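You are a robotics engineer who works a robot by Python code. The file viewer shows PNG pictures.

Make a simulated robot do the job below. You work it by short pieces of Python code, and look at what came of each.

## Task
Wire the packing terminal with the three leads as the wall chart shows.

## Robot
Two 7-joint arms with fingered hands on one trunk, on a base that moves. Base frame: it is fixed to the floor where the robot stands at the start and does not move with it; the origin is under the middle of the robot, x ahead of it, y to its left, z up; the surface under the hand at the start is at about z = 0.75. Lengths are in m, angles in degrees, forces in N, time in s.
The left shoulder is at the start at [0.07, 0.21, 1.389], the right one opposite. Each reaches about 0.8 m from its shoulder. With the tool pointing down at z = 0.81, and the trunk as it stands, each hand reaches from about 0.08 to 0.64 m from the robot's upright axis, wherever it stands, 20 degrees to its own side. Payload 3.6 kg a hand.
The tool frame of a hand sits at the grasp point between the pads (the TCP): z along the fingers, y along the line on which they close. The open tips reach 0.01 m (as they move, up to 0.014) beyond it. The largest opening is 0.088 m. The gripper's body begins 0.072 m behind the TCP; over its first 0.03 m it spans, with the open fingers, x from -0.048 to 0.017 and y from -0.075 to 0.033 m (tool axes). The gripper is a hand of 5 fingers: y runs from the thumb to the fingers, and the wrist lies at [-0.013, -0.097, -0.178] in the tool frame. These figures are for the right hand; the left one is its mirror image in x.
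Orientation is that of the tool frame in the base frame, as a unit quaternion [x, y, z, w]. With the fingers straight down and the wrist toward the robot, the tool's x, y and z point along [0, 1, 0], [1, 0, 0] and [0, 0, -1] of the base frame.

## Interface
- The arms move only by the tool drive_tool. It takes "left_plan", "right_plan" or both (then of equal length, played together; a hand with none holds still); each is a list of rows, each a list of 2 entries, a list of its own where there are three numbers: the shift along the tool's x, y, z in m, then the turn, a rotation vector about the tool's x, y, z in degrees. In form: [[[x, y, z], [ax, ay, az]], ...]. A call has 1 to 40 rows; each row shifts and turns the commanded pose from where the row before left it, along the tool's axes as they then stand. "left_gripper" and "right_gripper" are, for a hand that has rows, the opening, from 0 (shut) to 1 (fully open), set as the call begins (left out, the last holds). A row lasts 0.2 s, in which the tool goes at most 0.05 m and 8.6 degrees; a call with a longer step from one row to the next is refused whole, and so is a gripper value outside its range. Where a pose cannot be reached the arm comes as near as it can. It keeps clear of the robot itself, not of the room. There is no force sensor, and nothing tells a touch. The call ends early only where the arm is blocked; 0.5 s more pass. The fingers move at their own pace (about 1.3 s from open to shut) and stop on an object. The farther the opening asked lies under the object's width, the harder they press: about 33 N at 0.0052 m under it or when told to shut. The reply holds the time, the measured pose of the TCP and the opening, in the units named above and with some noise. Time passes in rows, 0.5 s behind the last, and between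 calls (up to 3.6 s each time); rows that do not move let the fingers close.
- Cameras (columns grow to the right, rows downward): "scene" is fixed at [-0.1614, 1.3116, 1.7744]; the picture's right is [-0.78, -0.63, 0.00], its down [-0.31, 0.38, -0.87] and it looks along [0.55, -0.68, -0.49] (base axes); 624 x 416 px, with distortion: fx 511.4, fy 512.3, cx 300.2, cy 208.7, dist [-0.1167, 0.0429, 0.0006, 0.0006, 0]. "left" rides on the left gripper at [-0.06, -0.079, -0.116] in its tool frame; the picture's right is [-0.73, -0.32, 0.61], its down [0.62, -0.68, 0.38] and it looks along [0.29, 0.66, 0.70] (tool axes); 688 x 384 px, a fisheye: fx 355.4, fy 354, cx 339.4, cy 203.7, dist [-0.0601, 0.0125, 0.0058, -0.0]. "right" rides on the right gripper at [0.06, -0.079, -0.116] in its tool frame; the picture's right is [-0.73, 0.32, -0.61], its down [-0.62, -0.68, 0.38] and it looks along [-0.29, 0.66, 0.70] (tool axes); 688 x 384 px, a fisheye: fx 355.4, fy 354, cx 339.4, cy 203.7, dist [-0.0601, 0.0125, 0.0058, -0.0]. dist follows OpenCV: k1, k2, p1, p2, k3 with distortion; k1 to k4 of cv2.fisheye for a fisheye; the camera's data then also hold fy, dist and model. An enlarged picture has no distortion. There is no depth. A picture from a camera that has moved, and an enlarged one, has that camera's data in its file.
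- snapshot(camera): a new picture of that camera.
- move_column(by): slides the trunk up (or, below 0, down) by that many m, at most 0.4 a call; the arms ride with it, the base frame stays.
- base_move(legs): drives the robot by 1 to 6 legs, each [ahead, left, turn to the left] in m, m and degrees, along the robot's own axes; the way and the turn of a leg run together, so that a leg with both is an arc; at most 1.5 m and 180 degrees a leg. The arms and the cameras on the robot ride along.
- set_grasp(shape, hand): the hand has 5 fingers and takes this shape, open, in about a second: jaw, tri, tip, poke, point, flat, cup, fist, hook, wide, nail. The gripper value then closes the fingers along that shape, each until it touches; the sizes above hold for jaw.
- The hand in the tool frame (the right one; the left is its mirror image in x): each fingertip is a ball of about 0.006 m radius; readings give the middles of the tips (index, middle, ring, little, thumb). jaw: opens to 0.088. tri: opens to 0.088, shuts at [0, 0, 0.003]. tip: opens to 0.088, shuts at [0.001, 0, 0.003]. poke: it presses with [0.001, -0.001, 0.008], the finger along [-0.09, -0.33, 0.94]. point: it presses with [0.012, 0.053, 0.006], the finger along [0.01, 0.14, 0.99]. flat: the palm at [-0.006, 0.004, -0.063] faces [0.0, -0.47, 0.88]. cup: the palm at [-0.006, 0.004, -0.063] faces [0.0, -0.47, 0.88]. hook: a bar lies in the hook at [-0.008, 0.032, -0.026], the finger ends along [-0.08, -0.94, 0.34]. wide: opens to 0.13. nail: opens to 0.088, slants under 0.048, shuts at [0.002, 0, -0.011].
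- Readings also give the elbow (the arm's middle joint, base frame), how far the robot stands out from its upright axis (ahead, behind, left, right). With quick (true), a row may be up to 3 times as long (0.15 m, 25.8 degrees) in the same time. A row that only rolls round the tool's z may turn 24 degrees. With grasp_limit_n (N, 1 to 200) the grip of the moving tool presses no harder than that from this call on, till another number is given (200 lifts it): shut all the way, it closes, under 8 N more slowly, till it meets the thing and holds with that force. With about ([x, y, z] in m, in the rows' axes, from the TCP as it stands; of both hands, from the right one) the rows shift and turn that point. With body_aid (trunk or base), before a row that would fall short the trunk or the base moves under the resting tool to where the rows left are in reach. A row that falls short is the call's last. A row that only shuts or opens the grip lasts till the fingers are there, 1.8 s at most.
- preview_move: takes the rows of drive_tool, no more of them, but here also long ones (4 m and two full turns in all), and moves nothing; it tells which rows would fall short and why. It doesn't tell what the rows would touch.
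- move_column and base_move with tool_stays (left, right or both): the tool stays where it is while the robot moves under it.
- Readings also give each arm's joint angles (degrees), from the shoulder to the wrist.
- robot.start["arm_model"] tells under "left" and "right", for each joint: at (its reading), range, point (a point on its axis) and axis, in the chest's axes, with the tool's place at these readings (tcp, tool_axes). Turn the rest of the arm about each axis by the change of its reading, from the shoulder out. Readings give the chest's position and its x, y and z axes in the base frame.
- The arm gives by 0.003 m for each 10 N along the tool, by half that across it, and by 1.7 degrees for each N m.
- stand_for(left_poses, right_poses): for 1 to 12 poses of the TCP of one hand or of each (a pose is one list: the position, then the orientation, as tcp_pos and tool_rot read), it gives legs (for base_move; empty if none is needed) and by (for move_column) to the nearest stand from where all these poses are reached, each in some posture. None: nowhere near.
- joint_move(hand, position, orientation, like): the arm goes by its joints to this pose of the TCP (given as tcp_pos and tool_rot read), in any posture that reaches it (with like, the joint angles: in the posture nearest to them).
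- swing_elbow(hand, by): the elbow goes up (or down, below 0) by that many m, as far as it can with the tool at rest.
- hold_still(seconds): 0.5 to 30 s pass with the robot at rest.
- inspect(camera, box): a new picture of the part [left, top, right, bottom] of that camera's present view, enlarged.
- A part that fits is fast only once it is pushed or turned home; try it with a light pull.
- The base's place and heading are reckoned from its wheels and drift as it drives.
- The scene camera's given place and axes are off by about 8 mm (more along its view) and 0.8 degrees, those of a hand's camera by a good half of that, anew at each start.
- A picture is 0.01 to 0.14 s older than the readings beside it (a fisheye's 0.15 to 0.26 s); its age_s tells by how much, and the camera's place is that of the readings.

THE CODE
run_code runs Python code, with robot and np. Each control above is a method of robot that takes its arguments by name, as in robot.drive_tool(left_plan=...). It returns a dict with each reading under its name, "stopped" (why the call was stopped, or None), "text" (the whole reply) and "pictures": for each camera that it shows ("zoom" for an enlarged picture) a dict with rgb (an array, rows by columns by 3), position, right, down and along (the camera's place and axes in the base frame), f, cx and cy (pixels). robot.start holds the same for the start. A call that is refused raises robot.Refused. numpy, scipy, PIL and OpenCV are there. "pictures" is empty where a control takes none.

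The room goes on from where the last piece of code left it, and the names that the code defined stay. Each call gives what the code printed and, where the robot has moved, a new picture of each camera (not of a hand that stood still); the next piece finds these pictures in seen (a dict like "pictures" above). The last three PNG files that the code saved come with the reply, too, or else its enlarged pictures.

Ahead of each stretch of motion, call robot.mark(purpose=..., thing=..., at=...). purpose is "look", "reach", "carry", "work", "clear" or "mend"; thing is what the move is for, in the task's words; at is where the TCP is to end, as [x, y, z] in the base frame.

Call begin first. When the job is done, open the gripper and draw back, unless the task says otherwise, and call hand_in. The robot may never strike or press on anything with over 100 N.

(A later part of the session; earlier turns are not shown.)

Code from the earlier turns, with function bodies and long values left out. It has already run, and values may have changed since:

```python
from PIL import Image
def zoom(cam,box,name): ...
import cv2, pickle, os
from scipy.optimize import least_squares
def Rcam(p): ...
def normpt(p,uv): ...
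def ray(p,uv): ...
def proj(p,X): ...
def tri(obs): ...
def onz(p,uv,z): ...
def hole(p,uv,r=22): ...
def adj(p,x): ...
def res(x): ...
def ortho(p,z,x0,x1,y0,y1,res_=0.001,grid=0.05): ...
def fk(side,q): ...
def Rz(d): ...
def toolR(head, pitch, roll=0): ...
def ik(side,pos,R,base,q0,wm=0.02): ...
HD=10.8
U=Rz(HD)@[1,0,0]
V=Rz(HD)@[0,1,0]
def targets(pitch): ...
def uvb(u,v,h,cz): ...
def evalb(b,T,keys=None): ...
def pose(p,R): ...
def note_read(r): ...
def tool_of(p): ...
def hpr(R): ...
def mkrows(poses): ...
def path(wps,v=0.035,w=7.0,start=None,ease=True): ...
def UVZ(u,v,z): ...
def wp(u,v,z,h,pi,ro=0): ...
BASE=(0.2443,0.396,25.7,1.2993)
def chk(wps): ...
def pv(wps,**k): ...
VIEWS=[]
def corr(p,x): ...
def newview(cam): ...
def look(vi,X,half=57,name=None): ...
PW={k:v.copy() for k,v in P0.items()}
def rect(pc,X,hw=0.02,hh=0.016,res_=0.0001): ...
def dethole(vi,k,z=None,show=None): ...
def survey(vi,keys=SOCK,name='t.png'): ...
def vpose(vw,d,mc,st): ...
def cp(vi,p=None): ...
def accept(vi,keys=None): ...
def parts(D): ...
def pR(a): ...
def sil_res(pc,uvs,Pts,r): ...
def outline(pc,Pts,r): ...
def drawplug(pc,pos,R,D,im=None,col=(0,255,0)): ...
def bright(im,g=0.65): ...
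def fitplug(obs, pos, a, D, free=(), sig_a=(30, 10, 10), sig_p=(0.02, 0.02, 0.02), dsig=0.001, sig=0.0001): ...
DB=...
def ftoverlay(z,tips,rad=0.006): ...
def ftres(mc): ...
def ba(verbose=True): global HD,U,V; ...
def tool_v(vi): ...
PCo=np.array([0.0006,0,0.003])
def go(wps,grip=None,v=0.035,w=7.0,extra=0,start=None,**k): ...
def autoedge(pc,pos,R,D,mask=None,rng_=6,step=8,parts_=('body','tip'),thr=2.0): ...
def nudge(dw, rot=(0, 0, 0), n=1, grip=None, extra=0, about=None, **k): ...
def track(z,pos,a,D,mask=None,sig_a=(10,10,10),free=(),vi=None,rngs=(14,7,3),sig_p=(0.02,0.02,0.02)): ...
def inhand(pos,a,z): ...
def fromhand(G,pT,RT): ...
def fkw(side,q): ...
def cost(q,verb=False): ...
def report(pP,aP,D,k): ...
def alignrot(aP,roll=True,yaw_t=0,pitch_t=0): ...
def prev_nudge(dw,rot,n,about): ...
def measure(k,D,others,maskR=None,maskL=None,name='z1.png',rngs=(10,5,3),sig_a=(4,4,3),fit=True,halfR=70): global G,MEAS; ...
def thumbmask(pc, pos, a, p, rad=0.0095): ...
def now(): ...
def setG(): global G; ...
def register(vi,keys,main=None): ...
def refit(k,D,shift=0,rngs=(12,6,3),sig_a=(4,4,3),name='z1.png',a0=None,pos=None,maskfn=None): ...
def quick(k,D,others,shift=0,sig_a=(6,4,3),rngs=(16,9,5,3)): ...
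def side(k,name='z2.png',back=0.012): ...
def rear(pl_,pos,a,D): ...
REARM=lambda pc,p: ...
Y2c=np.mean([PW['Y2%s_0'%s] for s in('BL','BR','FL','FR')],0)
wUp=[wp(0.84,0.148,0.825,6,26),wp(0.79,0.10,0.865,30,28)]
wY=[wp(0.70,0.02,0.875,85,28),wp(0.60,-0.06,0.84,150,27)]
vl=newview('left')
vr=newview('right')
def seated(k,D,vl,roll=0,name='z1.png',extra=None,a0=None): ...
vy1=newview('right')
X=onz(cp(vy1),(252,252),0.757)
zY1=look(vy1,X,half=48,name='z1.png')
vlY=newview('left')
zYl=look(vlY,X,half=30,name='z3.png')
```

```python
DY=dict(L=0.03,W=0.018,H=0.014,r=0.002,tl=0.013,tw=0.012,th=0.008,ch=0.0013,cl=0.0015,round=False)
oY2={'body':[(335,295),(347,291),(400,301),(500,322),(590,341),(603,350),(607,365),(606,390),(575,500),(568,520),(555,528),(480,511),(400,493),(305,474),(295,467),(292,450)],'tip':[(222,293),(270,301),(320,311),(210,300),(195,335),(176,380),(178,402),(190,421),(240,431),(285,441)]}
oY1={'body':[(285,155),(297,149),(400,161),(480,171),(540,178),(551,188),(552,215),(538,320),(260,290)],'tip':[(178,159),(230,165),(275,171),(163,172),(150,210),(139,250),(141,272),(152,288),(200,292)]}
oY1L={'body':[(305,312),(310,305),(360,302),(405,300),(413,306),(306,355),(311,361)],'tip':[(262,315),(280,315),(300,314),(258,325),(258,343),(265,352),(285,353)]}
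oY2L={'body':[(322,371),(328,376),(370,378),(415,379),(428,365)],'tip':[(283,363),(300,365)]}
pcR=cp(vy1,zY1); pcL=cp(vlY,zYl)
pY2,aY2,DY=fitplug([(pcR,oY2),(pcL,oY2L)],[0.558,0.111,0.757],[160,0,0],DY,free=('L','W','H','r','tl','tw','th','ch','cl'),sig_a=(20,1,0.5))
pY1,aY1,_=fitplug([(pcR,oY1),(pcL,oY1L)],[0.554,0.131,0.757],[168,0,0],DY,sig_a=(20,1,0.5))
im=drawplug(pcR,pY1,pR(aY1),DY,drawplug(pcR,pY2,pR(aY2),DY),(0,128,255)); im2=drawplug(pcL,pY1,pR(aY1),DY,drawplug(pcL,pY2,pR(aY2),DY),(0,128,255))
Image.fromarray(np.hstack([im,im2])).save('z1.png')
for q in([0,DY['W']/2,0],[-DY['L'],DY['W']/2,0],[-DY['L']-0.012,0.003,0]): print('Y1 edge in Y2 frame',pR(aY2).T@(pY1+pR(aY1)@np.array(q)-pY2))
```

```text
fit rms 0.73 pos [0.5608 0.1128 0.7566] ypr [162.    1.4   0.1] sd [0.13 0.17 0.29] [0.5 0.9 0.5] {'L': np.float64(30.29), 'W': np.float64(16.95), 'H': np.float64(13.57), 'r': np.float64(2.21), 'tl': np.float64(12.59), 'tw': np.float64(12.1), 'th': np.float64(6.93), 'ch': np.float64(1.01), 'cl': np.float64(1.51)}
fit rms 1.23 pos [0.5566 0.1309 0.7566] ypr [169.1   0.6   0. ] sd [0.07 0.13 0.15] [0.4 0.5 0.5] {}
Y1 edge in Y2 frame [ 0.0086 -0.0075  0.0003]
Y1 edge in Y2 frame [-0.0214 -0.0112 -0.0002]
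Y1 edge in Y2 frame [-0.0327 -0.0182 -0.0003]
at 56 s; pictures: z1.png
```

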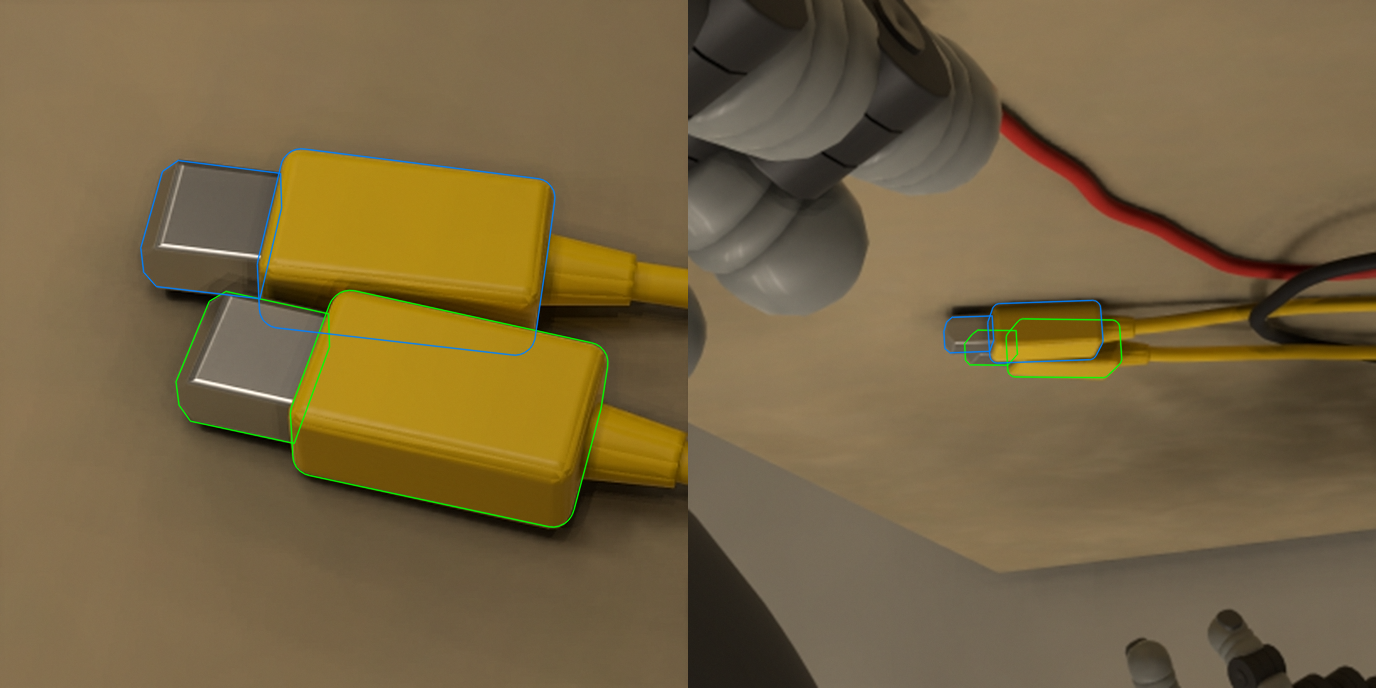

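```python
TZ=PW['NET'][2]-0.04
PIy=26
def at_plug(pos,a,x,y,zc,pi_,dyaw=0):
    c=pos+Rz(a[0])@[x,y,0]; c[2]=TZ+zc
    return list(c-toolR(a[0]+dyaw,pi_)@PCo)+[a[0]+dyaw,pi_,0]
w1=at_plug(pY2,aY2,-0.047,0.0095,0.030,PIy)
pv([w1,at_plug(pY2,aY2,-0.039,0.0095,0.011,PIy),at_plug(pY2,aY2,-0.017,0,0.0105,PIy)])
r=go([w1],grip=0.34,v=0.025,start=tool_v(vy1),extra=1)
vy2=newview('right'); VIEWS[vy2]['s']=2
zY2=look(vy2,pY2+pR(aY2)@[-0.025,-0.008,0],half=75)
Image.fromarray(drawplug(cp(vy2,zY2),pY1,pR(aY1),DY,drawplug(cp(vy2,zY2),pY2,pR(aY2),DY,bright(zY2['rgb'])),(0,128,255))).save('z1.png')
```

```text
4 every row is in reach
stopped None t 57.6 tcp [0.6026 0.0887 0.7818] [162.16  25.93  -0.3 ] read [0.6024, 0.0898, 0.7809] w 0.0282 q [-33.3, 50.9, 6.8, 71.2, 110.9, -70.0, -85.5] chest 1.3006
tips [0.0007, 0.0205, 0.0034] [0.0006, -0.0217, 0.0026]
at 58 s; pictures: scene, right, z1.png
```

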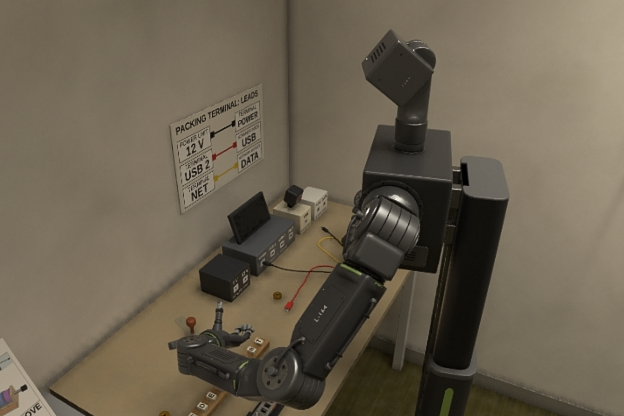

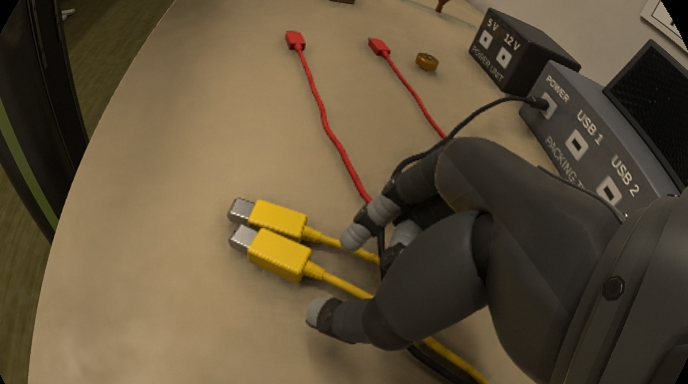

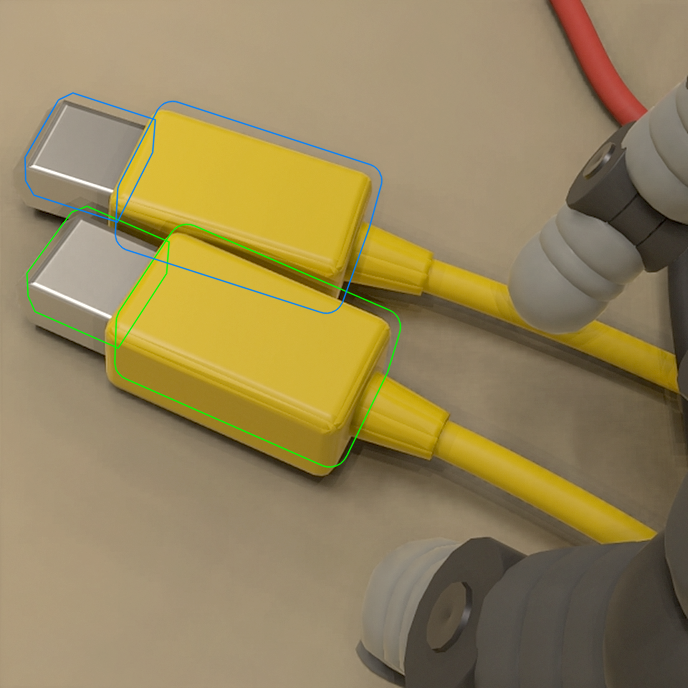

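```python
oY2b={'body':[(165,240),(176,232),(190,234),(260,264),(340,301),(380,319),(388,332),(345,440),(335,468),(320,475),(260,450),(190,418),(120,387),(108,375),(106,350)],'tip':[(80,217),(120,234),(155,249),(68,225),(45,260),(26,290),(26,308),(35,324),(70,340),(100,354)]}
pcR2=cp(vy2,zY2)
p_,a_,D_=fitplug([(pcR2,oY2b)],[pY2[0],pY2[1],TZ+DY['H']/2],[162,0,0],DY,free=('L','W','H','r','tl','tw','th','ch','cl'),sig_a=(20,1,0.5),sig_p=(0.005,0.005,0.0007),dsig=0.0005)
def toolpt_in(pos,a,vi,pt):
    t,R=tool_v(vi); return Rz(a[0]).T@(t+R@pt-pos)
print('index',toolpt_in(p_,a_,vy2,np.array(r['right_fingertips'][0])),'pinch',toolpt_in(p_,a_,vy2,PCo))
Image.fromarray(drawplug(pcR2,p_,pR(a_),D_,bright(zY2['rgb']))).save('z1.png')
pY2,aY2,DY=p_,a_,D_
r=go([at_plug(pY2,aY2,-0.040,0.0090,0.0115,PIy)],v=0.01,start=tool_v(vy2))
vy3=newview('right'); zY3=look(vy3,pY2+pR(aY2)@[-0.025,-0.005,0],half=85,name='z2.png')
vl=newview('left'); VIEWS[vl]['d']=VIEWS[vlY]['d'].copy(); z=look(vl,pY2+pR(aY2)@[-0.03,-0.005,0],half=25); Image.fromarray(bright(z['rgb'])[::-1,::-1]).save('z3.png')
```

```text
fit rms 0.81 pos [0.5602 0.1113 0.7567] ypr [162.7   0.3  -0.1] sd [0.17 0.46 0.75] [0.6 0.9 0.5] {'L': np.float64(29.59), 'W': np.float64(16.76), 'H': np.float64(13.58), 'r': np.float64(2.1), 'tl': np.float64(11.69), 'tw': np.float64(12.1), 'th': np.float64(6.75), 'ch': np.float64(1.12), 'cl': np.float64(1.12)}
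index [-0.0453 -0.0115  0.0224] pinch [-0.0453  0.009   0.0226]
stopped None t 58.5 tcp [0.5982 0.0906 0.7656] [162.63  26.05  -0.38] read [0.5987, 0.0911, 0.7644] w 0.0284 q [-30.4, 49.0, 4.5, 67.9, 109.5, -70.2, -87.7] chest 1.3006
tips [0.0007, 0.0205, 0.0034] [0.0006, -0.0217, 0.0026]
at 59 s; pictures: scene, right, z1.png, z2.png, z3.png
```

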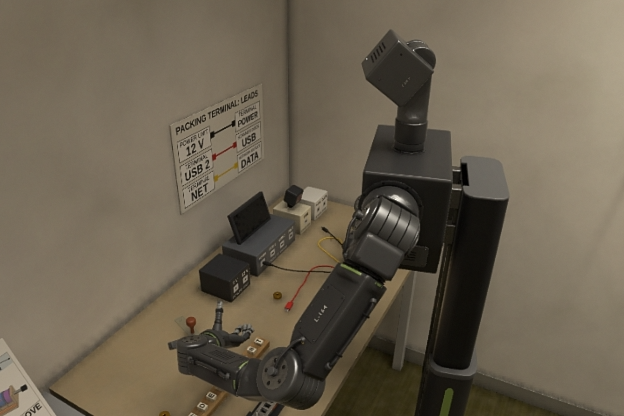

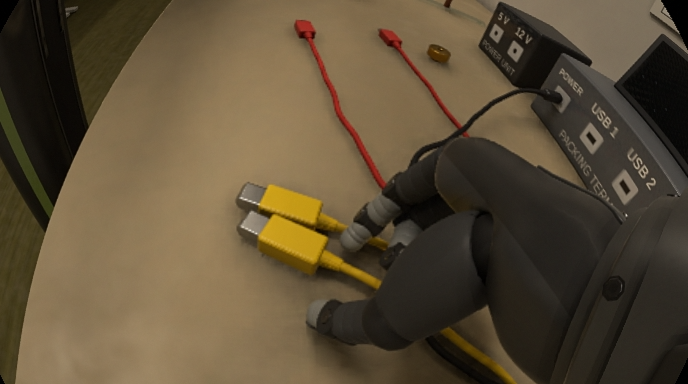

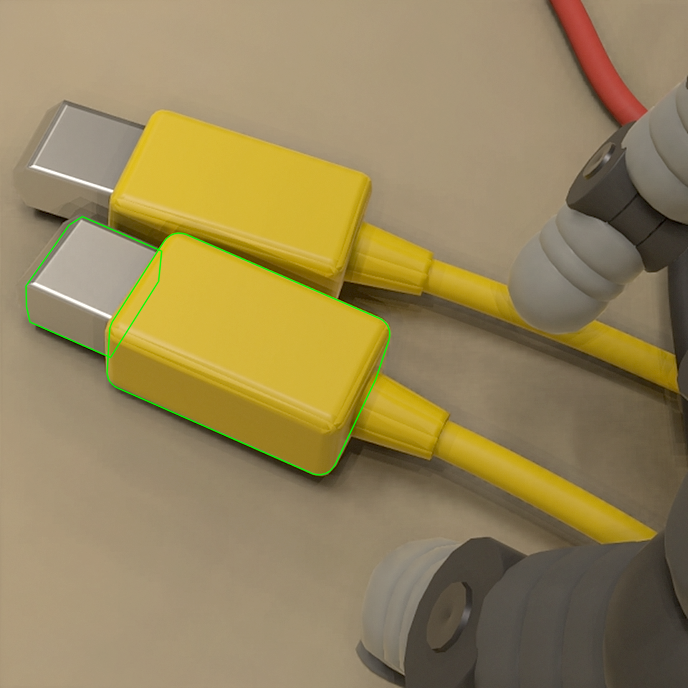

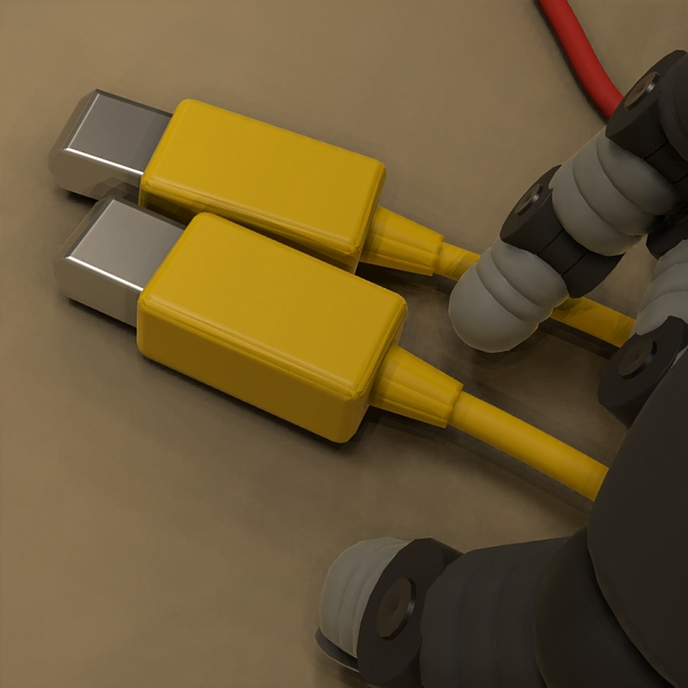

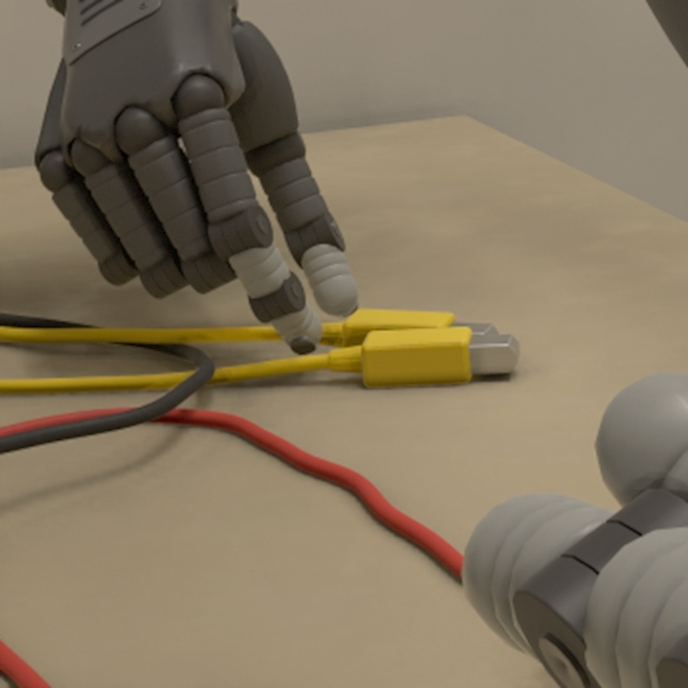

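```python
VIEWS[vy3]['s']=2
def trackv(vi,z,pos,a,D,rngs=(14,7,3),sig_a=(5,1,0.5),mask=None,parts_=('body',),sig_p=(0.005,0.005,0.005)):
    pc=cp(vi,z); a0=a; p0=np.array(pos)
    for rg_ in rngs:
        o=autoedge(pc,pos,pR(a),D,mask,rng_=rg_,parts_=parts_)
        pos,a,_=fitplug([(pc,o)],np.array([pos[0],pos[1],p0[2]]),a0,D,sig_a=sig_a,sig_p=sig_p)
    im=bright(drawplug(pc,pos,pR(a),D))
    for k in o:
        for q in o[k]: cv2.circle(im,(int(round(q[0])),int(round(q[1]))),1,(255,0,0),-1)
    return pos,a,im
oY={'body':[(190,218),(202,211),(215,213),(290,247),(365,281),(400,295),(407,307),(365,405),(355,435),(340,443),(280,417),(210,385),(150,358),(138,345),(137,320)],'tip':[(110,195),(150,211),(180,224),(60,280),(70,297),(100,310),(130,323)]}
p_,a_,_=fitplug([(cp(vy3,zY3),oY)],pY2,aY2,DY,sig_a=(5,1,0.5),sig_p=(0.005,0.005,0.005))
print('pinch in plug frame',toolpt_in(p_,a_,vy3,PCo))
pc0=toolpt_in(p_,a_,vy3,PCo); t3,R3=tool_v(vy3)
def rel(x,y,dz): return list(t3+Rz(a_[0])@[x-pc0[0],y-pc0[1],0]+[0,0,dz])+[a_[0],PIy,0]
r=go([rel(-0.039,0.007,-0.003),rel(-0.033,0.002,-0.003),rel(-0.016,-0.0005,-0.003)],v=0.007,start=(t3,R3),extra=0)
vy4=newview('right'); zY4=look(vy4,pY2+pR(aY2)@[-0.01,-0.005,0],half=85,name='z2.png')
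vl=newview('left'); VIEWS[vl]['d']=VIEWS[vlY]['d'].copy(); z=look(vl,pY2+pR(aY2)@[-0.02,-0.005,0],half=25); Image.fromarray(bright(z['rgb'])[::-1,::-1]).save('z3.png')
```

```text
fit rms 0.71 pos [0.5607 0.1102 0.7581] ypr [162.5   0.1  -0.2] sd [0.08 0.31 0.47] [0.6 0.8 0.5] {}
pinch in plug frame [-0.0398  0.0074  0.005 ]
stopped None t 60.1 tcp [0.5767 0.1058 0.7623] [162.65  25.86   0.46] read [0.576, 0.1055, 0.7607] w 0.0287 q [-34.9, 47.9, 5.3, 74.0, 108.0, -66.3, -85.1] chest 1.3006
tips [0.0007, 0.0205, 0.0034] [0.0006, -0.0217, 0.0026]
at 60 s; pictures: scene, right, z2.png, z3.png
```

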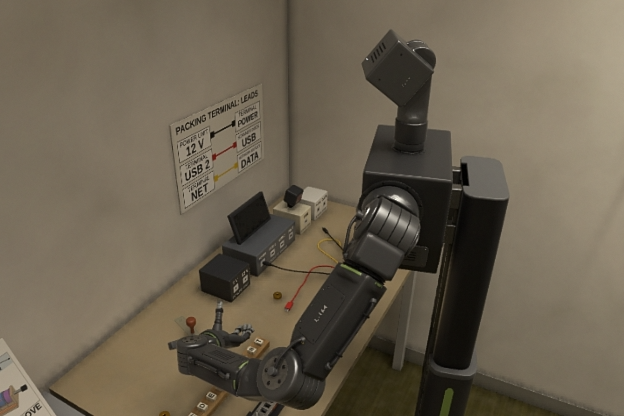

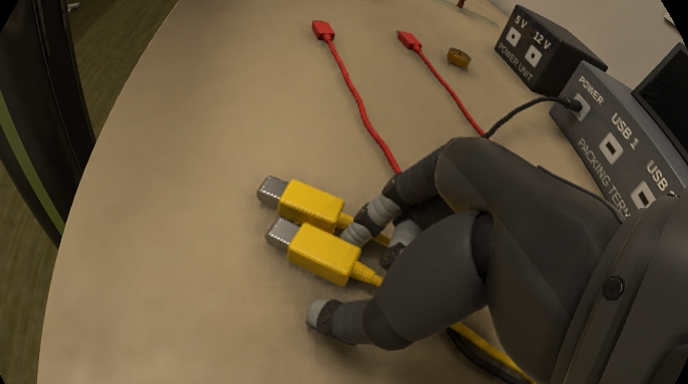

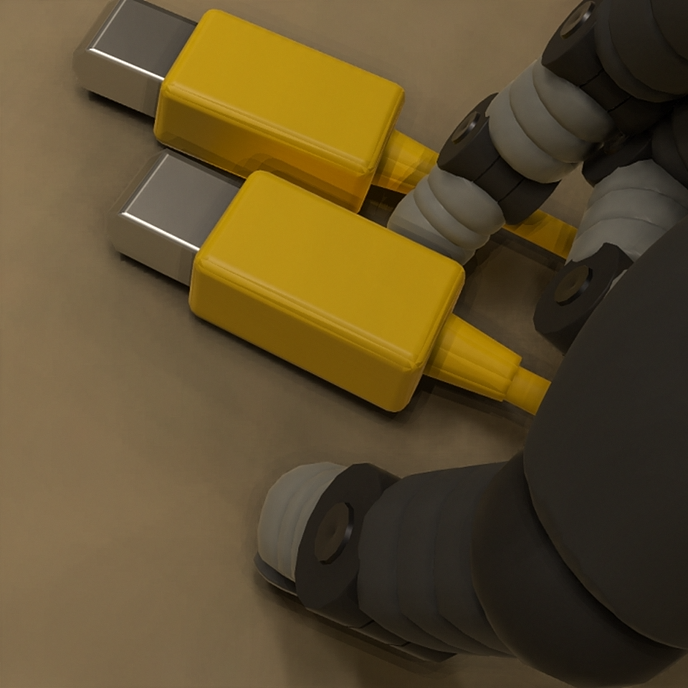

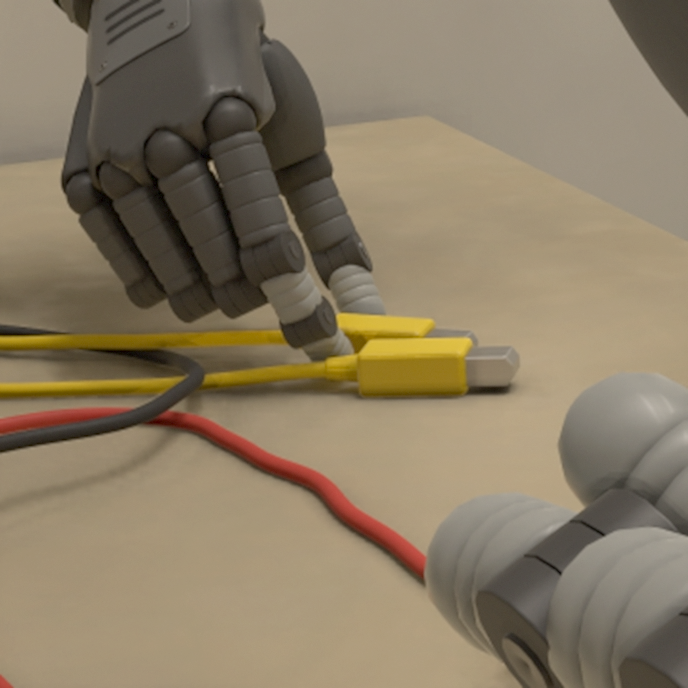

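```python
oY={'body':[(247,177),(258,170),(272,172),(350,208),(420,244),(458,263),(465,277),(420,378),(408,404),(393,412),(330,384),(260,350),(200,319),(189,306),(191,275)],'tip':[(167,148),(205,164),(238,178),(109,235),(120,254),(150,269),(183,284)]}
p_,a_,_=fitplug([(cp(vy4,zY4),oY)],pY2,aY2,DY,sig_a=(10,2,2),sig_p=(0.01,0.01,0.005))
pc0=toolpt_in(p_,a_,vy4,PCo); print('pinch in plug frame',pc0)
oY={'body':[(203,15),(213,9),(228,12),(300,42),(370,71),(398,85),(404,97),(365,197),(155,110),(154,135),(163,145),(200,160)],'tip':[(75,75),(85,88),(120,102),(150,116),(170,10),(195,21)]}
p1_,a1_,_=fitplug([(cp(vy4,zY4),oY)],pY1+[-0.012,0.012,0],aY1,DY,sig_a=(10,2,2),sig_p=(0.01,0.01,0.001))
for q in([0,DY['W']/2,0],[-DY['L'],DY['W']/2,0],[-DY['L']-0.012,0.003,0]): print('Y1 edge in Y2 frame',pR(a_).T@(p1_+pR(a1_)@np.array(q)-p_))
Image.fromarray(drawplug(cp(vy4,zY4),p1_,pR(a1_),DY,drawplug(cp(vy4,zY4),p_,pR(a_),DY,ftoverlay(zY4,r['right_fingertips'])),(0,128,255))).save('z1.png')
```

```text
fit rms 1.13 pos [0.5535 0.1195 0.7606] ypr [160.    0.5  -0.9] sd [0.14 0.32 0.53] [0.5 1.  1.9] {}
pinch in plug frame [-0.0247  0.005  -0.0007]
fit rms 1.27 pos [0.5452 0.1452 0.7592] ypr [164.7  -1.1  -0.3] sd [0.12 0.52 0.68] [0.7 0.8 1.9] {}
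Y1 edge in Y2 frame [ 0.0159 -0.0129 -0.0015]
Y1 edge in Y2 frame [-0.0135 -0.0153 -0.0024]
Y1 edge in Y2 frame [-0.025  -0.0217 -0.0028]
at 60 s; pictures: z1.png
```

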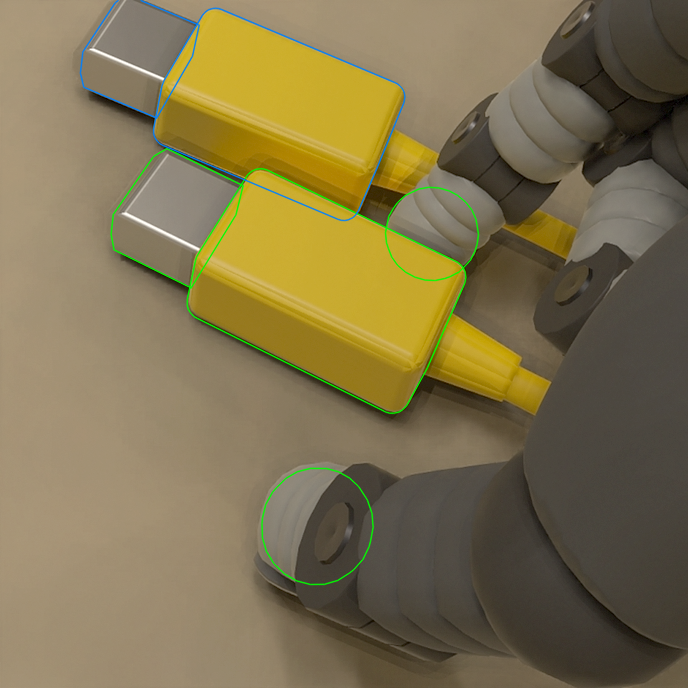

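```python
r=nudge(Rz(161)@[0.008,-0.001,0.001],rot=(0,0,-1.5),n=2)
vy5=newview('right'); zY5=look(vy5,p_+pR(a_)@[-0.008,-0.002,0],half=80)
p5_,a5_,im=trackv(vy5,zY5,p_+pR(a_)@[0.003,0,0],a_,DY,rngs=(25,12,5,3),sig_a=(5,2,2),mask=None)
pc0=toolpt_in(p5_,a5_,vy5,PCo); print('pinch in plug frame',pc0)
Image.fromarray(im).save('z1.png')
```

```text
stopped None t 60.8 tcp [0.5713 0.1095 0.7629] [161.07  26.06   0.43] read [0.5704, 0.1096, 0.7624] w 0.0285 q [-37.1, 47.3, 6.3, 76.0, 108.1, -64.9, -83.9]
tips [0.0007, 0.0205, 0.0034] [0.0006, -0.0217, 0.0026]
fit rms 3.17 pos [0.5491 0.1127 0.7757] ypr [159.8   0.2 -28.4] sd [2.67 5.04 2.09] [ 0.3  0.4 49.6] {}
fit rms 2.32 pos [0.5496 0.1118 0.7767] ypr [161.3  -1.7 -28.2] sd [0.16 0.3  0.28] [0.2 0.2 3.1] {}
fit rms 1.86 pos [0.5505 0.1124 0.7751] ypr [158.4   3.5 -28.3] sd [0.56 1.24 0.59] [ 0.1  0.3 11.7] {}
fit rms 1.61 pos [0.5505 0.1123 0.7752] ypr [159.1   2.3 -28.1] sd [0.18 0.39 0.27] [0.2 0.4 4. ] {}
pinch in plug frame [-0.0185 -0.0048 -0.0146]
at 61 s; pictures: scene, right, z1.png
```

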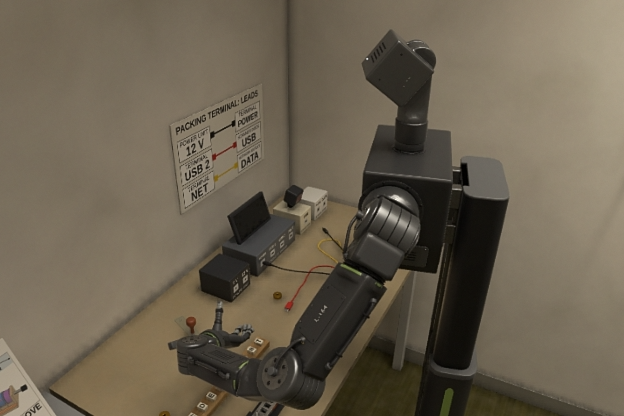

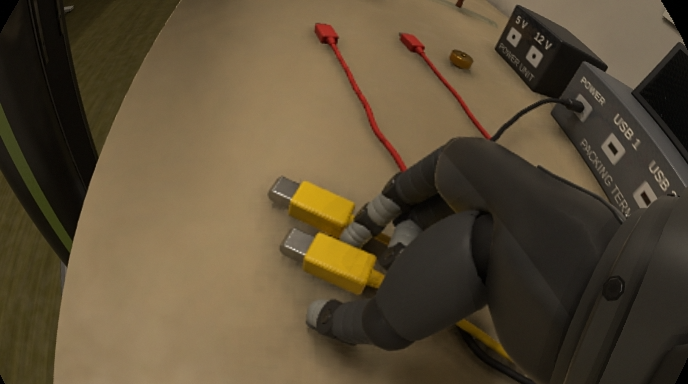

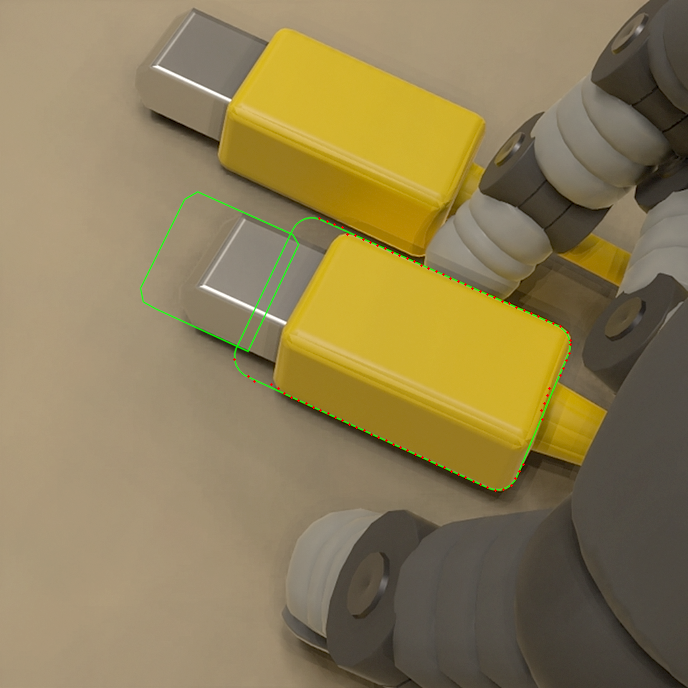

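```python
def fitplug(obs,pos,a,D,free=(),sig_a=(30,10,10),sig_p=(0.02,0.02,0.02),dsig=0.001,sig=0.0001,prior=None,quiet=False):
    D=dict(D); x0=np.r_[pos,np.radians(a),[D[k] for k in free]]; xp=x0.copy()
    if prior is not None: xp[:3]=prior[0]; xp[3:6]=np.radians(prior[1])
    def res(x):
        Dd=dict(D); Dd.update(zip(free,x[6:])); R=pR(np.degrees(x[3:6])); pp=parts(Dd); r=[]
        for pc,pts in obs:
            s=max(sig,np.linalg.norm(x0[:3]-pc['position'])/pc['f']*1.2)
            for k,uv in pts.items():
                if len(uv):
                    e=sil_res(pc,uv,pp[k][0]@R.T+x[:3],pp[k][1])/s
                    r.append(np.sign(e)*np.sqrt(2*(np.sqrt(1+e*e)-1)))
        r.append((x[:3]-xp[:3])/sig_p); r.append((x[3:6]-xp[3:6])/np.radians(sig_a)); r.append((x[6:]-xp[6:])/dsig)
        return np.concatenate(r)
    sc=np.r_[[0.001]*3,[0.03]*3,[0.001]*len(free)]
    def jac(y):
        return np.stack([(res(x0+(y+0.01*e)*sc)-res(x0+(y-0.01*e)*sc))/0.02 for e in np.eye(len(y))],1)
    sol=least_squares(lambda y:res(x0+y*sc),np.zeros(len(x0)),jac=jac,method='lm',max_nfev=25)
    x=x0+sol.x*sc; D.update(zip(free,x[6:]))
    sd=np.sqrt(np.diag(np.linalg.inv(sol.jac.T@sol.jac)))*sc
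    if not quiet: print('fit rms %.2f n %d'%(np.sqrt(np.mean(sol.fun**2)),len(sol.fun)),'pos',x[:3],'ypr',np.degrees(x[3:6]).round(1),'sd',(sd[:3]*1e3).round(2),np.degrees(sd[3:6]).round(1),{k:round(float(D[k])*1e3,2) for k in free})
    return x[:3],np.degrees(x[3:6]),D
def score(rgb,col):
    f=cv2.GaussianBlur(rgb.astype(np.float32),(0,0),0.8)+2
    if col=='y': return np.clip((1-f[...,2]/f[...,0]-0.45)/0.3,0,1)
    if col=='r': return np.clip((1-f[...,1]/f[...,0]-0.25)/0.4,0,1)
def coloredge(pc,pos,R,D,col,mask=None,rng_=6,step=8):
    g=score(pc['rgb'],col); pp=parts(D)
    ol=outline(pc,pp['body'][0]@R.T+pos,pp['body'][1]); other=outline(pc,pp['tip'][0]@R.T+pos,0)
    boot=outline(pc,np.array([[-D['L']+0.001,0,0],[-D['L']-0.012,0,0]])@R.T+pos,0.0045)
    c=ol.mean(0); pts=[]
    P_=np.vstack([ol,ol[:1]]); s=np.r_[0,np.cumsum(np.linalg.norm(np.diff(P_,axis=0),axis=1))]
    f=lambda t:np.array([np.interp(t%s[-1],s,P_[:,0]),np.interp(t%s[-1],s,P_[:,1])])
    for t in np.arange(0,s[-1],step):
        p=f(t); tg=f(t+3)-f(t-3); n=np.array([tg[1],-tg[0]]); n/=np.linalg.norm(n)
        if n@(p-c)<0: n=-n
        pt=(float(p[0]),float(p[1]))
        if cv2.pointPolygonTest(boot.reshape(-1,1,2),pt,True)>-3: continue
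        front=(pc['position']-pos)@R[:,0]>0
        if front and cv2.pointPolygonTest(other.reshape(-1,1,2),pt,True)>-4: continue
        if mask is not None and not mask(p): continue
        if not(8<p[0]<g.shape[1]-8 and 8<p[1]<g.shape[0]-8): continue
        ds=np.arange(-rng_-2,rng_+2.01,0.25); q=(p[None]+ds[:,None]*n).astype(np.float32)
        pr=cv2.remap(g,q[None,:,0].copy(),q[None,:,1].copy(),cv2.INTER_LINEAR)[0]
        js=np.nonzero((pr[:-1]>=0.5)&(pr[1:]<0.5))[0]
        if not len(js): continue
        j=js[np.abs(ds[js]).argmin()]
        # sharpen on the colour gradient nearby
        rgb=cv2.remap(cv2.GaussianBlur(pc['rgb'],(0,0),1.0).astype(np.float32),q[None,:,0].copy(),q[None,:,1].copy(),cv2.INTER_LINEAR)[0] if False else None
        pts.append(p+n*ds[j])
    return pts
def edges(pc,pos,a,D,mask,rg_,step=8,tip=True):
    col=D.get('col')
    if col is None: return autoedge(pc,pos,pR(a),D,mask,rng_=rg_,step=step,parts_=('body','tip') if tip else ('body',))
    o={'body':coloredge(pc,pos,pR(a),D,col,mask,rg_,step)}
    if tip and rg_<=6: o['tip']=autoedge(pc,pos,pR(a),D,mask,rng_=min(rg_,3),step=step,parts_=('tip',),thr=4)['tip']
    return o
def overlay(pc,pos,a,D,o):
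    im=bright(drawplug(pc,pos,pR(a),D))
    for k in o:
        for q in o[k]: cv2.circle(im,(int(round(q[0])),int(round(q[1]))),1,(0,0,255),-1)
    return im
def trackv(vi,z,pos,a,D,rngs=(30,14,6,3),sig_a=(5,1,0.5),mask=None,tip=False,sig_p=(0.01,0.01,0.003),free=(),dsig=0.0005):
    pc=cp(vi,z); pr=(np.array(pos),np.array(a))
    for i,rg_ in enumerate(rngs):
        o=edges(pc,pos,a,D,mask,rg_,tip=tip); last=i==len(rngs)-1
        pos,a,D2=fitplug([(pc,o)],pos,a,D,sig_a=sig_a,sig_p=sig_p,prior=pr,quiet=not last,sig=0.0001 if rg_<10 else 0.0005,free=free if last else (),dsig=dsig)
    return pos,a,overlay(pc,pos,a,D2,o),D2
DY['col']='y'
oY={'body':[(332,242),(343,234),(420,262),(520,307),(563,328),(570,340),(515,483),(498,491),(400,447),(285,393),(274,380),(276,350)]}
p5_,a5_,_=fitplug([(cp(vy5,zY5),oY)],p_,a_,DY,sig_a=(10,2,2),sig_p=(0.01,0.01,0.003))
p5_,a5_,im,_=trackv(vy5,zY5,p5_,a5_,DY,rngs=(6,3),sig_a=(5,2,2))
pc0=toolpt_in(p5_,a5_,vy5,PCo); print('pinch in plug frame',pc0)
Image.fromarray(im).save('z1.png')
```

```text
fit rms 0.74 n 18 pos [0.5561 0.1211 0.7593] ypr [158.5   2.6  -1.3] sd [0.14 0.39 0.69] [1.  1.4 1.8] {}
fit rms 0.79 n 85 pos [0.5557 0.1199 0.7611] ypr [158.6   2.   -0. ] sd [0.08 0.18 0.3 ] [0.3 0.5 1.3] {}
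pinch in plug frame [-0.0165  0.004  -0.0006]
at 61 s; pictures: z1.png
```

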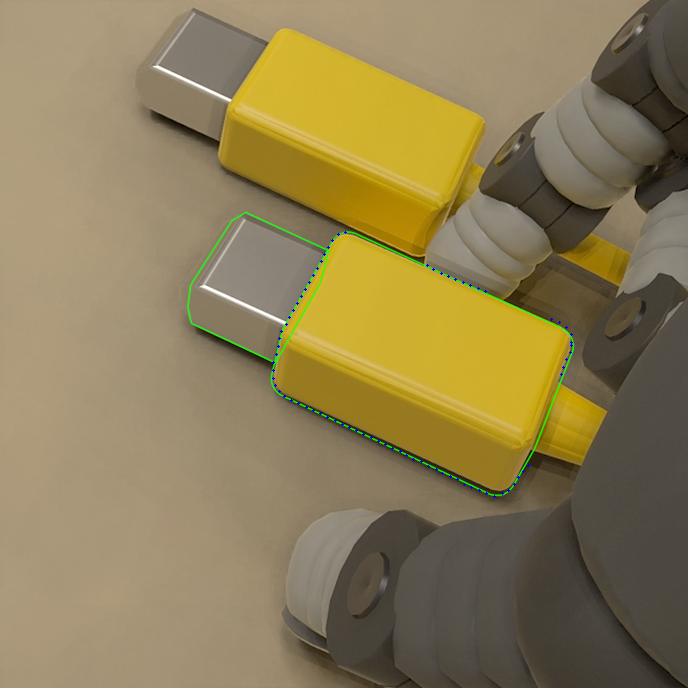

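```python
def coloredge2(pc,pos,R,D,col,mask=None,rng_=6,step=8):
    pts=coloredge0(pc,pos,R,D,col,mask,rng_,step)
    if not pts: return pts
    g=cv2.GaussianBlur(pc['rgb'].astype(np.float32),(0,0),1.0); pp=parts(D)
    ol=outline(pc,pp['body'][0]@R.T+pos,pp['body'][1]); P_=np.vstack([ol,ol[:1]]); c=ol.mean(0); out=[]
    seg=P_[1:]-P_[:-1]; L_=np.maximum(np.linalg.norm(seg,axis=1),1e-6)
    for p in pts:
        t=np.clip(((p-P_[:-1])*seg).sum(1)/L_**2,0,1); i=np.linalg.norm(P_[:-1]+t[:,None]*seg-p,axis=1).argmin()
        n=np.array([seg[i,1],-seg[i,0]])/L_[i]; n=n if n@(p-c)>0 else -n
        ds=np.arange(-6,4.01,0.25); q=(p[None]+ds[:,None]*n).astype(np.float32)
        pr=cv2.remap(g,q[None,:,0].copy(),q[None,:,1].copy(),cv2.INTER_LINEAR)[0]
        gr=np.linalg.norm(pr[8:]-pr[:-8],axis=1); j=gr.argmax()
        if 0<j<len(gr)-1: out.append(p+n*ds[j+4])
    return out
coloredge0=coloredge; coloredge=coloredge2
p5_,a5_,im,_=trackv(vy5,zY5,p5_,a5_,DY,rngs=(6,4),sig_a=(5,2,2))
print('pinch in plug frame',toolpt_in(p5_,a5_,vy5,PCo))
r=nudge(Rz(159)@[0,-0.002,0],rot=(0,0,-2),n=1,grip=0.0,extra=4)
vy6=newview('right'); zY6=look(vy6,p5_+pR(a5_)@[-0.008,0,0],half=70)
Image.fromarray(bright(zY6['rgb'])).save('z1.png')
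vl=newview('left'); VIEWS[vl]['d']=VIEWS[vlY]['d'].copy(); z=look(vl,p5_+pR(a5_)@[-0.015,-0.005,0],half=25); Image.fromarray(bright(z['rgb'])[::-1,::-1]).save('z3.png')
```

```text
fit rms 0.43 n 71 pos [0.5561 0.1212 0.7588] ypr [158.3   3.3  -3.1] sd [0.08 0.17 0.28] [0.4 0.5 1.1] {}
pinch in plug frame [-0.0166  0.0054  0.0017]
stopped None t 62.4 tcp [0.5712 0.1116 0.7614] [159.35  26.04   0.54] read [0.5706, 0.1107, 0.762] w 0.0132 q [-38.0, 47.7, 6.0, 76.7, 109.6, -63.1, -83.0]
tips [0.0003, 0.015, 0.0021] [0.0013, -0.007, 0.0009]
at 62 s; pictures: scene, right, z1.png, z3.png
```

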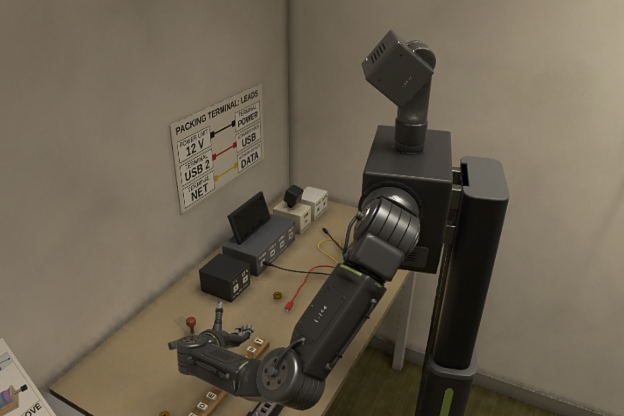

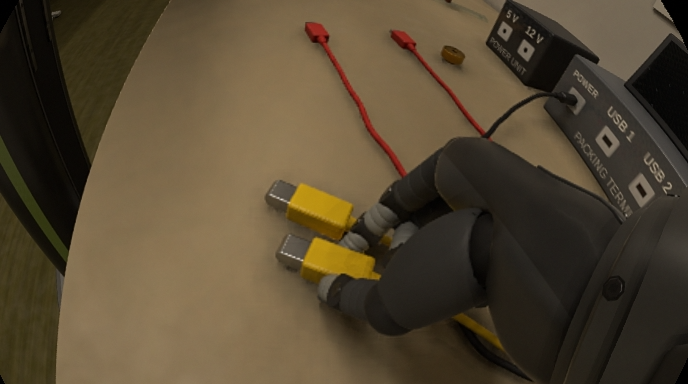

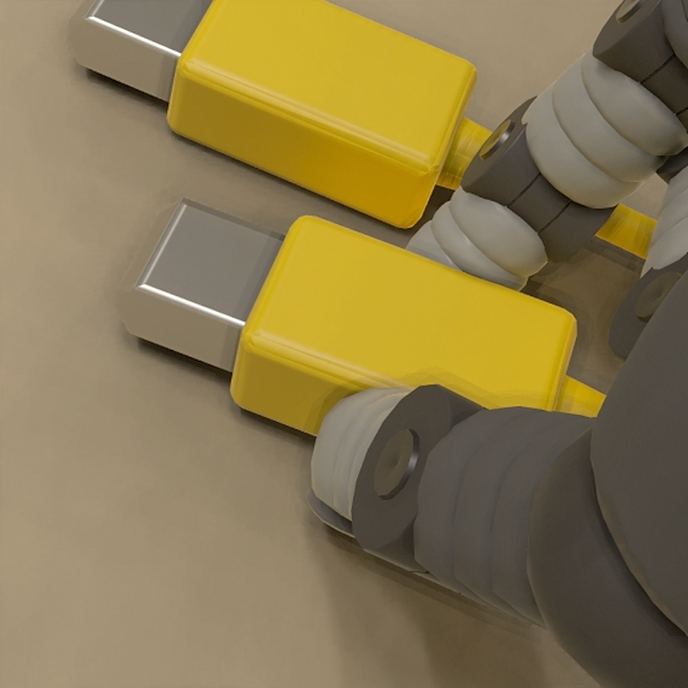

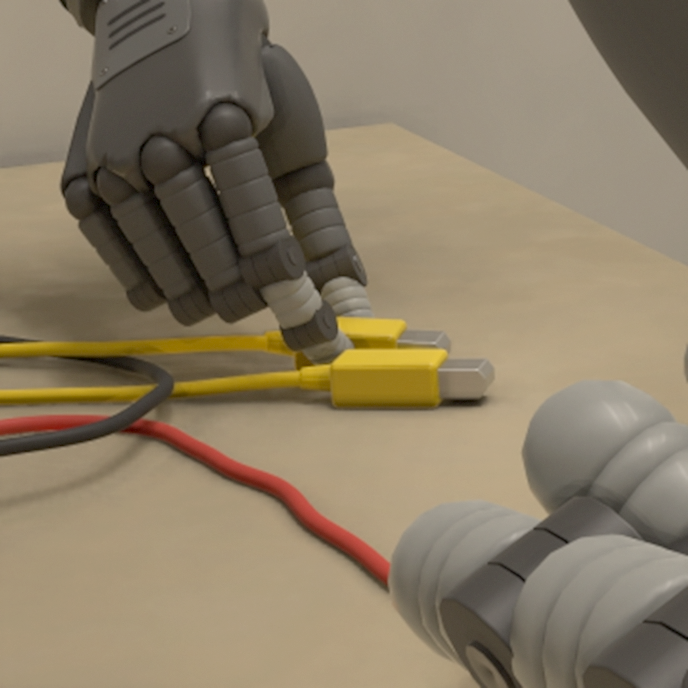

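```python
MEAS['vr']=vy6
def tm(pc,pos,a): return lambda p:thumbmask(pc,pos,a,p)
p6_,a6_,im,_=trackv(vy6,zY6,p5_+Rz(159)@[0,0.002,0],a5_+[3,-2,2],DY,rngs=(25,12,6,4),sig_a=(5,3,3),mask=tm(cp(vy6,zY6),p5_,a5_))
Image.fromarray(im).save('z1.png')
tv=tool_v(vy6); G=(tv[1].T@(p6_-tv[0]),tv[1].T@pR(a6_))
robot.mark(purpose='carry',thing='yellow lead, first plug to terminal NET',at=[float(a) for a in PW['NET']-0.017*U])
p,R=now()
w1=[[p[0],p[1]-0.001,p[2]+0.02,159,PIy,0],[0.605,0.115,0.815,140,PIy,0],[0.69,0.14,0.83,80,PIy,0]]
w2=[wp(0.79,-0.03,0.812,28,PIy),wp(0.82,-0.042,0.793,HD,PIy)]
pv(w1+w2)
r=go(w1,v=0.02,w=7)
vl=newview('left'); VIEWS[vl]['d']=VIEWS[vlY]['d'].copy(); z=look(vl,[0.7,0.1,0.77],half=75); Image.fromarray(bright(z['rgb'])[::-1,::-1]).save('z3.png')
```

```text
fit rms 0.36 n 72 pos [0.5549 0.1195 0.7587] ypr [160.9   3.3  -1.6] sd [0.07 0.16 0.25] [0.3 0.4 1.2] {}
19 every row is in reach
stopped None t 65.9 tcp [0.6914 0.1391 0.8331] [79.91 25.83 -0.17] read [0.6897, 0.1389, 0.8307] w 0.014 q [-60.1, 76.1, -4.6, 108.2, 132.9, 26.8, -16.4] chest 1.2996
tips [0.0003, 0.015, 0.0021] [0.0, -0.007, 0.001]
at 66 s; pictures: scene, right, z1.png, z3.png
```

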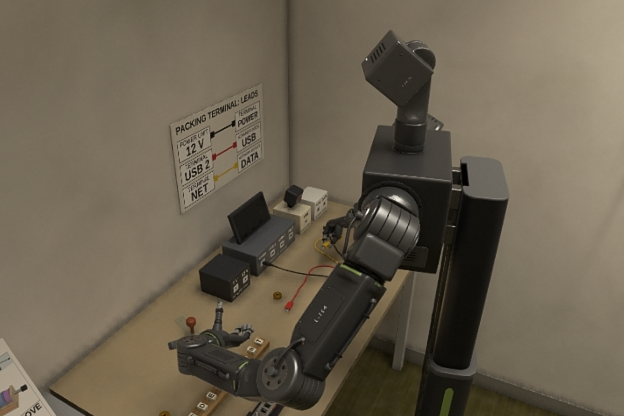

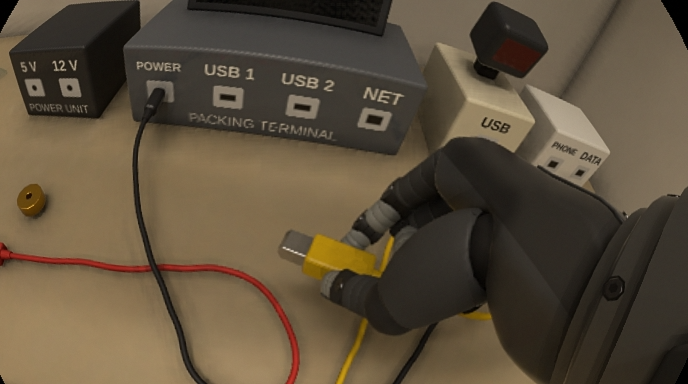

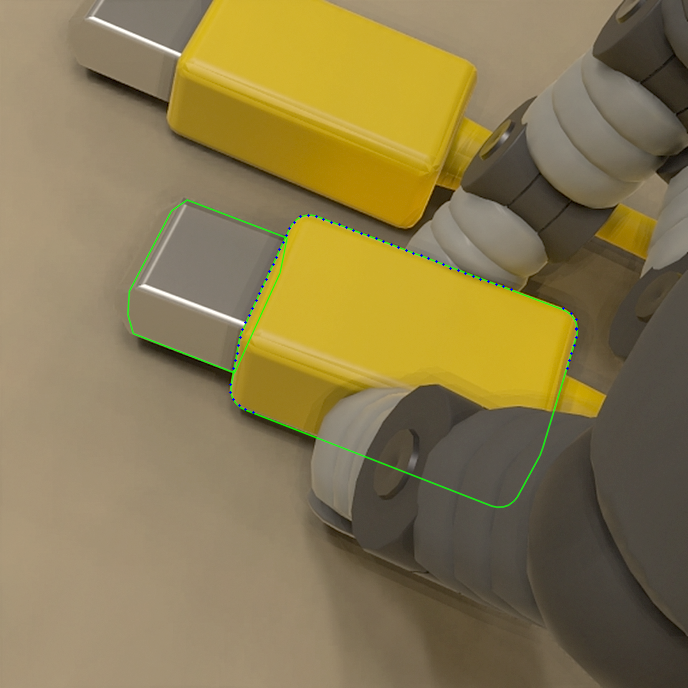

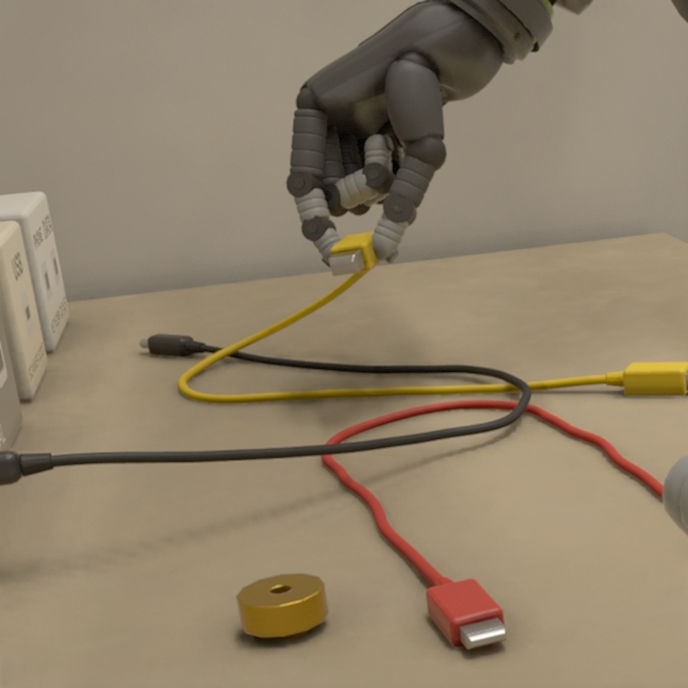

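```python
print(r['right_elbow'],np.array(r['right_elbow'])@V)
vf=newview('right'); VIEWS[vf]['s']=2.5; survey(vf,['5V','12V','USB1','USB2','NET','PHONE','DATA'],'t2.png'); accept(vf)
for i,vw in enumerate(VIEWS):
    if vw['cam']=='right' and vw['stand']==1: vw['s']=2
accept(33,['5V','12V','USB1','USB2']); accept(34); accept(36)
ba()
rows=path(w2,v=0.02,w=7); t=robot.preview_move(right_plan=rows+[[[0.03,0,0.015],[0,0,0]]])
print(t['text'])
q=np.array(r['right_joint angles'])
for w_ in w2:
    q,e,m,W=ik('right',w_[:3],toolR(*w_[3:]),BASE,q); print(q.round(0),m,W[3].round(2))
```

```text
[0.4853, -0.0523, 1.2366] -0.1450808405544785
46 ['5V', '12V', 'USB1', 'USB2', 'NET', 'PHONE', 'DATA']
rms 0.42 max 2.4 HD 11.24 ft [-0.6 -0.7  0.6 -0.3]
MC right [-3.35 -2.82 -2.85] [-0.12 -0.1  -0.4 ] sd [0.51 0.57 1.24] [0.1  0.11 0.11]
view 34 right [-1.93 -0.42 -0.77] [-0.13  0.09  0.52]
view 36 left [0.14 0.44 0.03] [-0.02 -0.02  0.04]
view 46 right [1.51 1.77 1.17] [-0.25 -0.01 -0.09]
ST 0 [ 0.6284 -1.6875  0.0268] [-0.017  -0.0068  0.366 ]
5V [0.7993 0.4669 0.7902] uv 0.8749 0.3022 [0.8 0.9 1.1]
12V [0.8094 0.4159 0.7902] uv 0.8749 0.2502 [0.7 0.9 1.1]
POWER [0.8298 0.3139 0.7903] uv 0.875 0.1462 [0.7 0.8 1.1]
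USB1 [0.842  0.2521 0.7902] uv 0.8749 0.0832 [0.7 0.8 1.1]
USB2 [0.8545 0.1892 0.7902] uv 0.8749 0.0191 [0.7 0.9 1.1]
NET [0.8667 0.1274 0.7902] uv 0.8749 -0.044 [0.7 0.9 1.1]
DOCK [0.8892 0.0142 0.7901] uv 0.875 -0.1593 [0.8 1.  1.2]
PHONE [ 0.9093 -0.0871  0.7902] uv 0.875 -0.2626 [1.  1.2 1.2]
DATA [ 0.9199 -0.1402  0.7902] uv 0.8749 -0.3167 [1.1 1.3 1.2]
right hand would fall short: row 6, 7, 8, 9, 10, 11, 12 (row 6: joint 5 at its end (1 is at the shoulder); short by 0.012 m and 6.0 degrees; another posture of the arm reaches the last pose; with body_aid the robot looks for a place from which the rows are in reach)
right fingertips at the last pose, as now bent (base frame): [[0.848, 0.109, 0.787], [0.816, 0.12, 0.831], [0.8, 0.119, 0.83], [0.79, 0.118, 0.83], [0.842, 0.131, 0.789]]
[-19.  11.  22. 101. 164.  55. -92.] 0.0 [0.37 0.14 1.01]
[  1.  -4.  38.  89. 145.  53. -93.] 18.621655761069178 [0.42 0.25 0.99]
at 66 s; pictures: scene, t2.png
```

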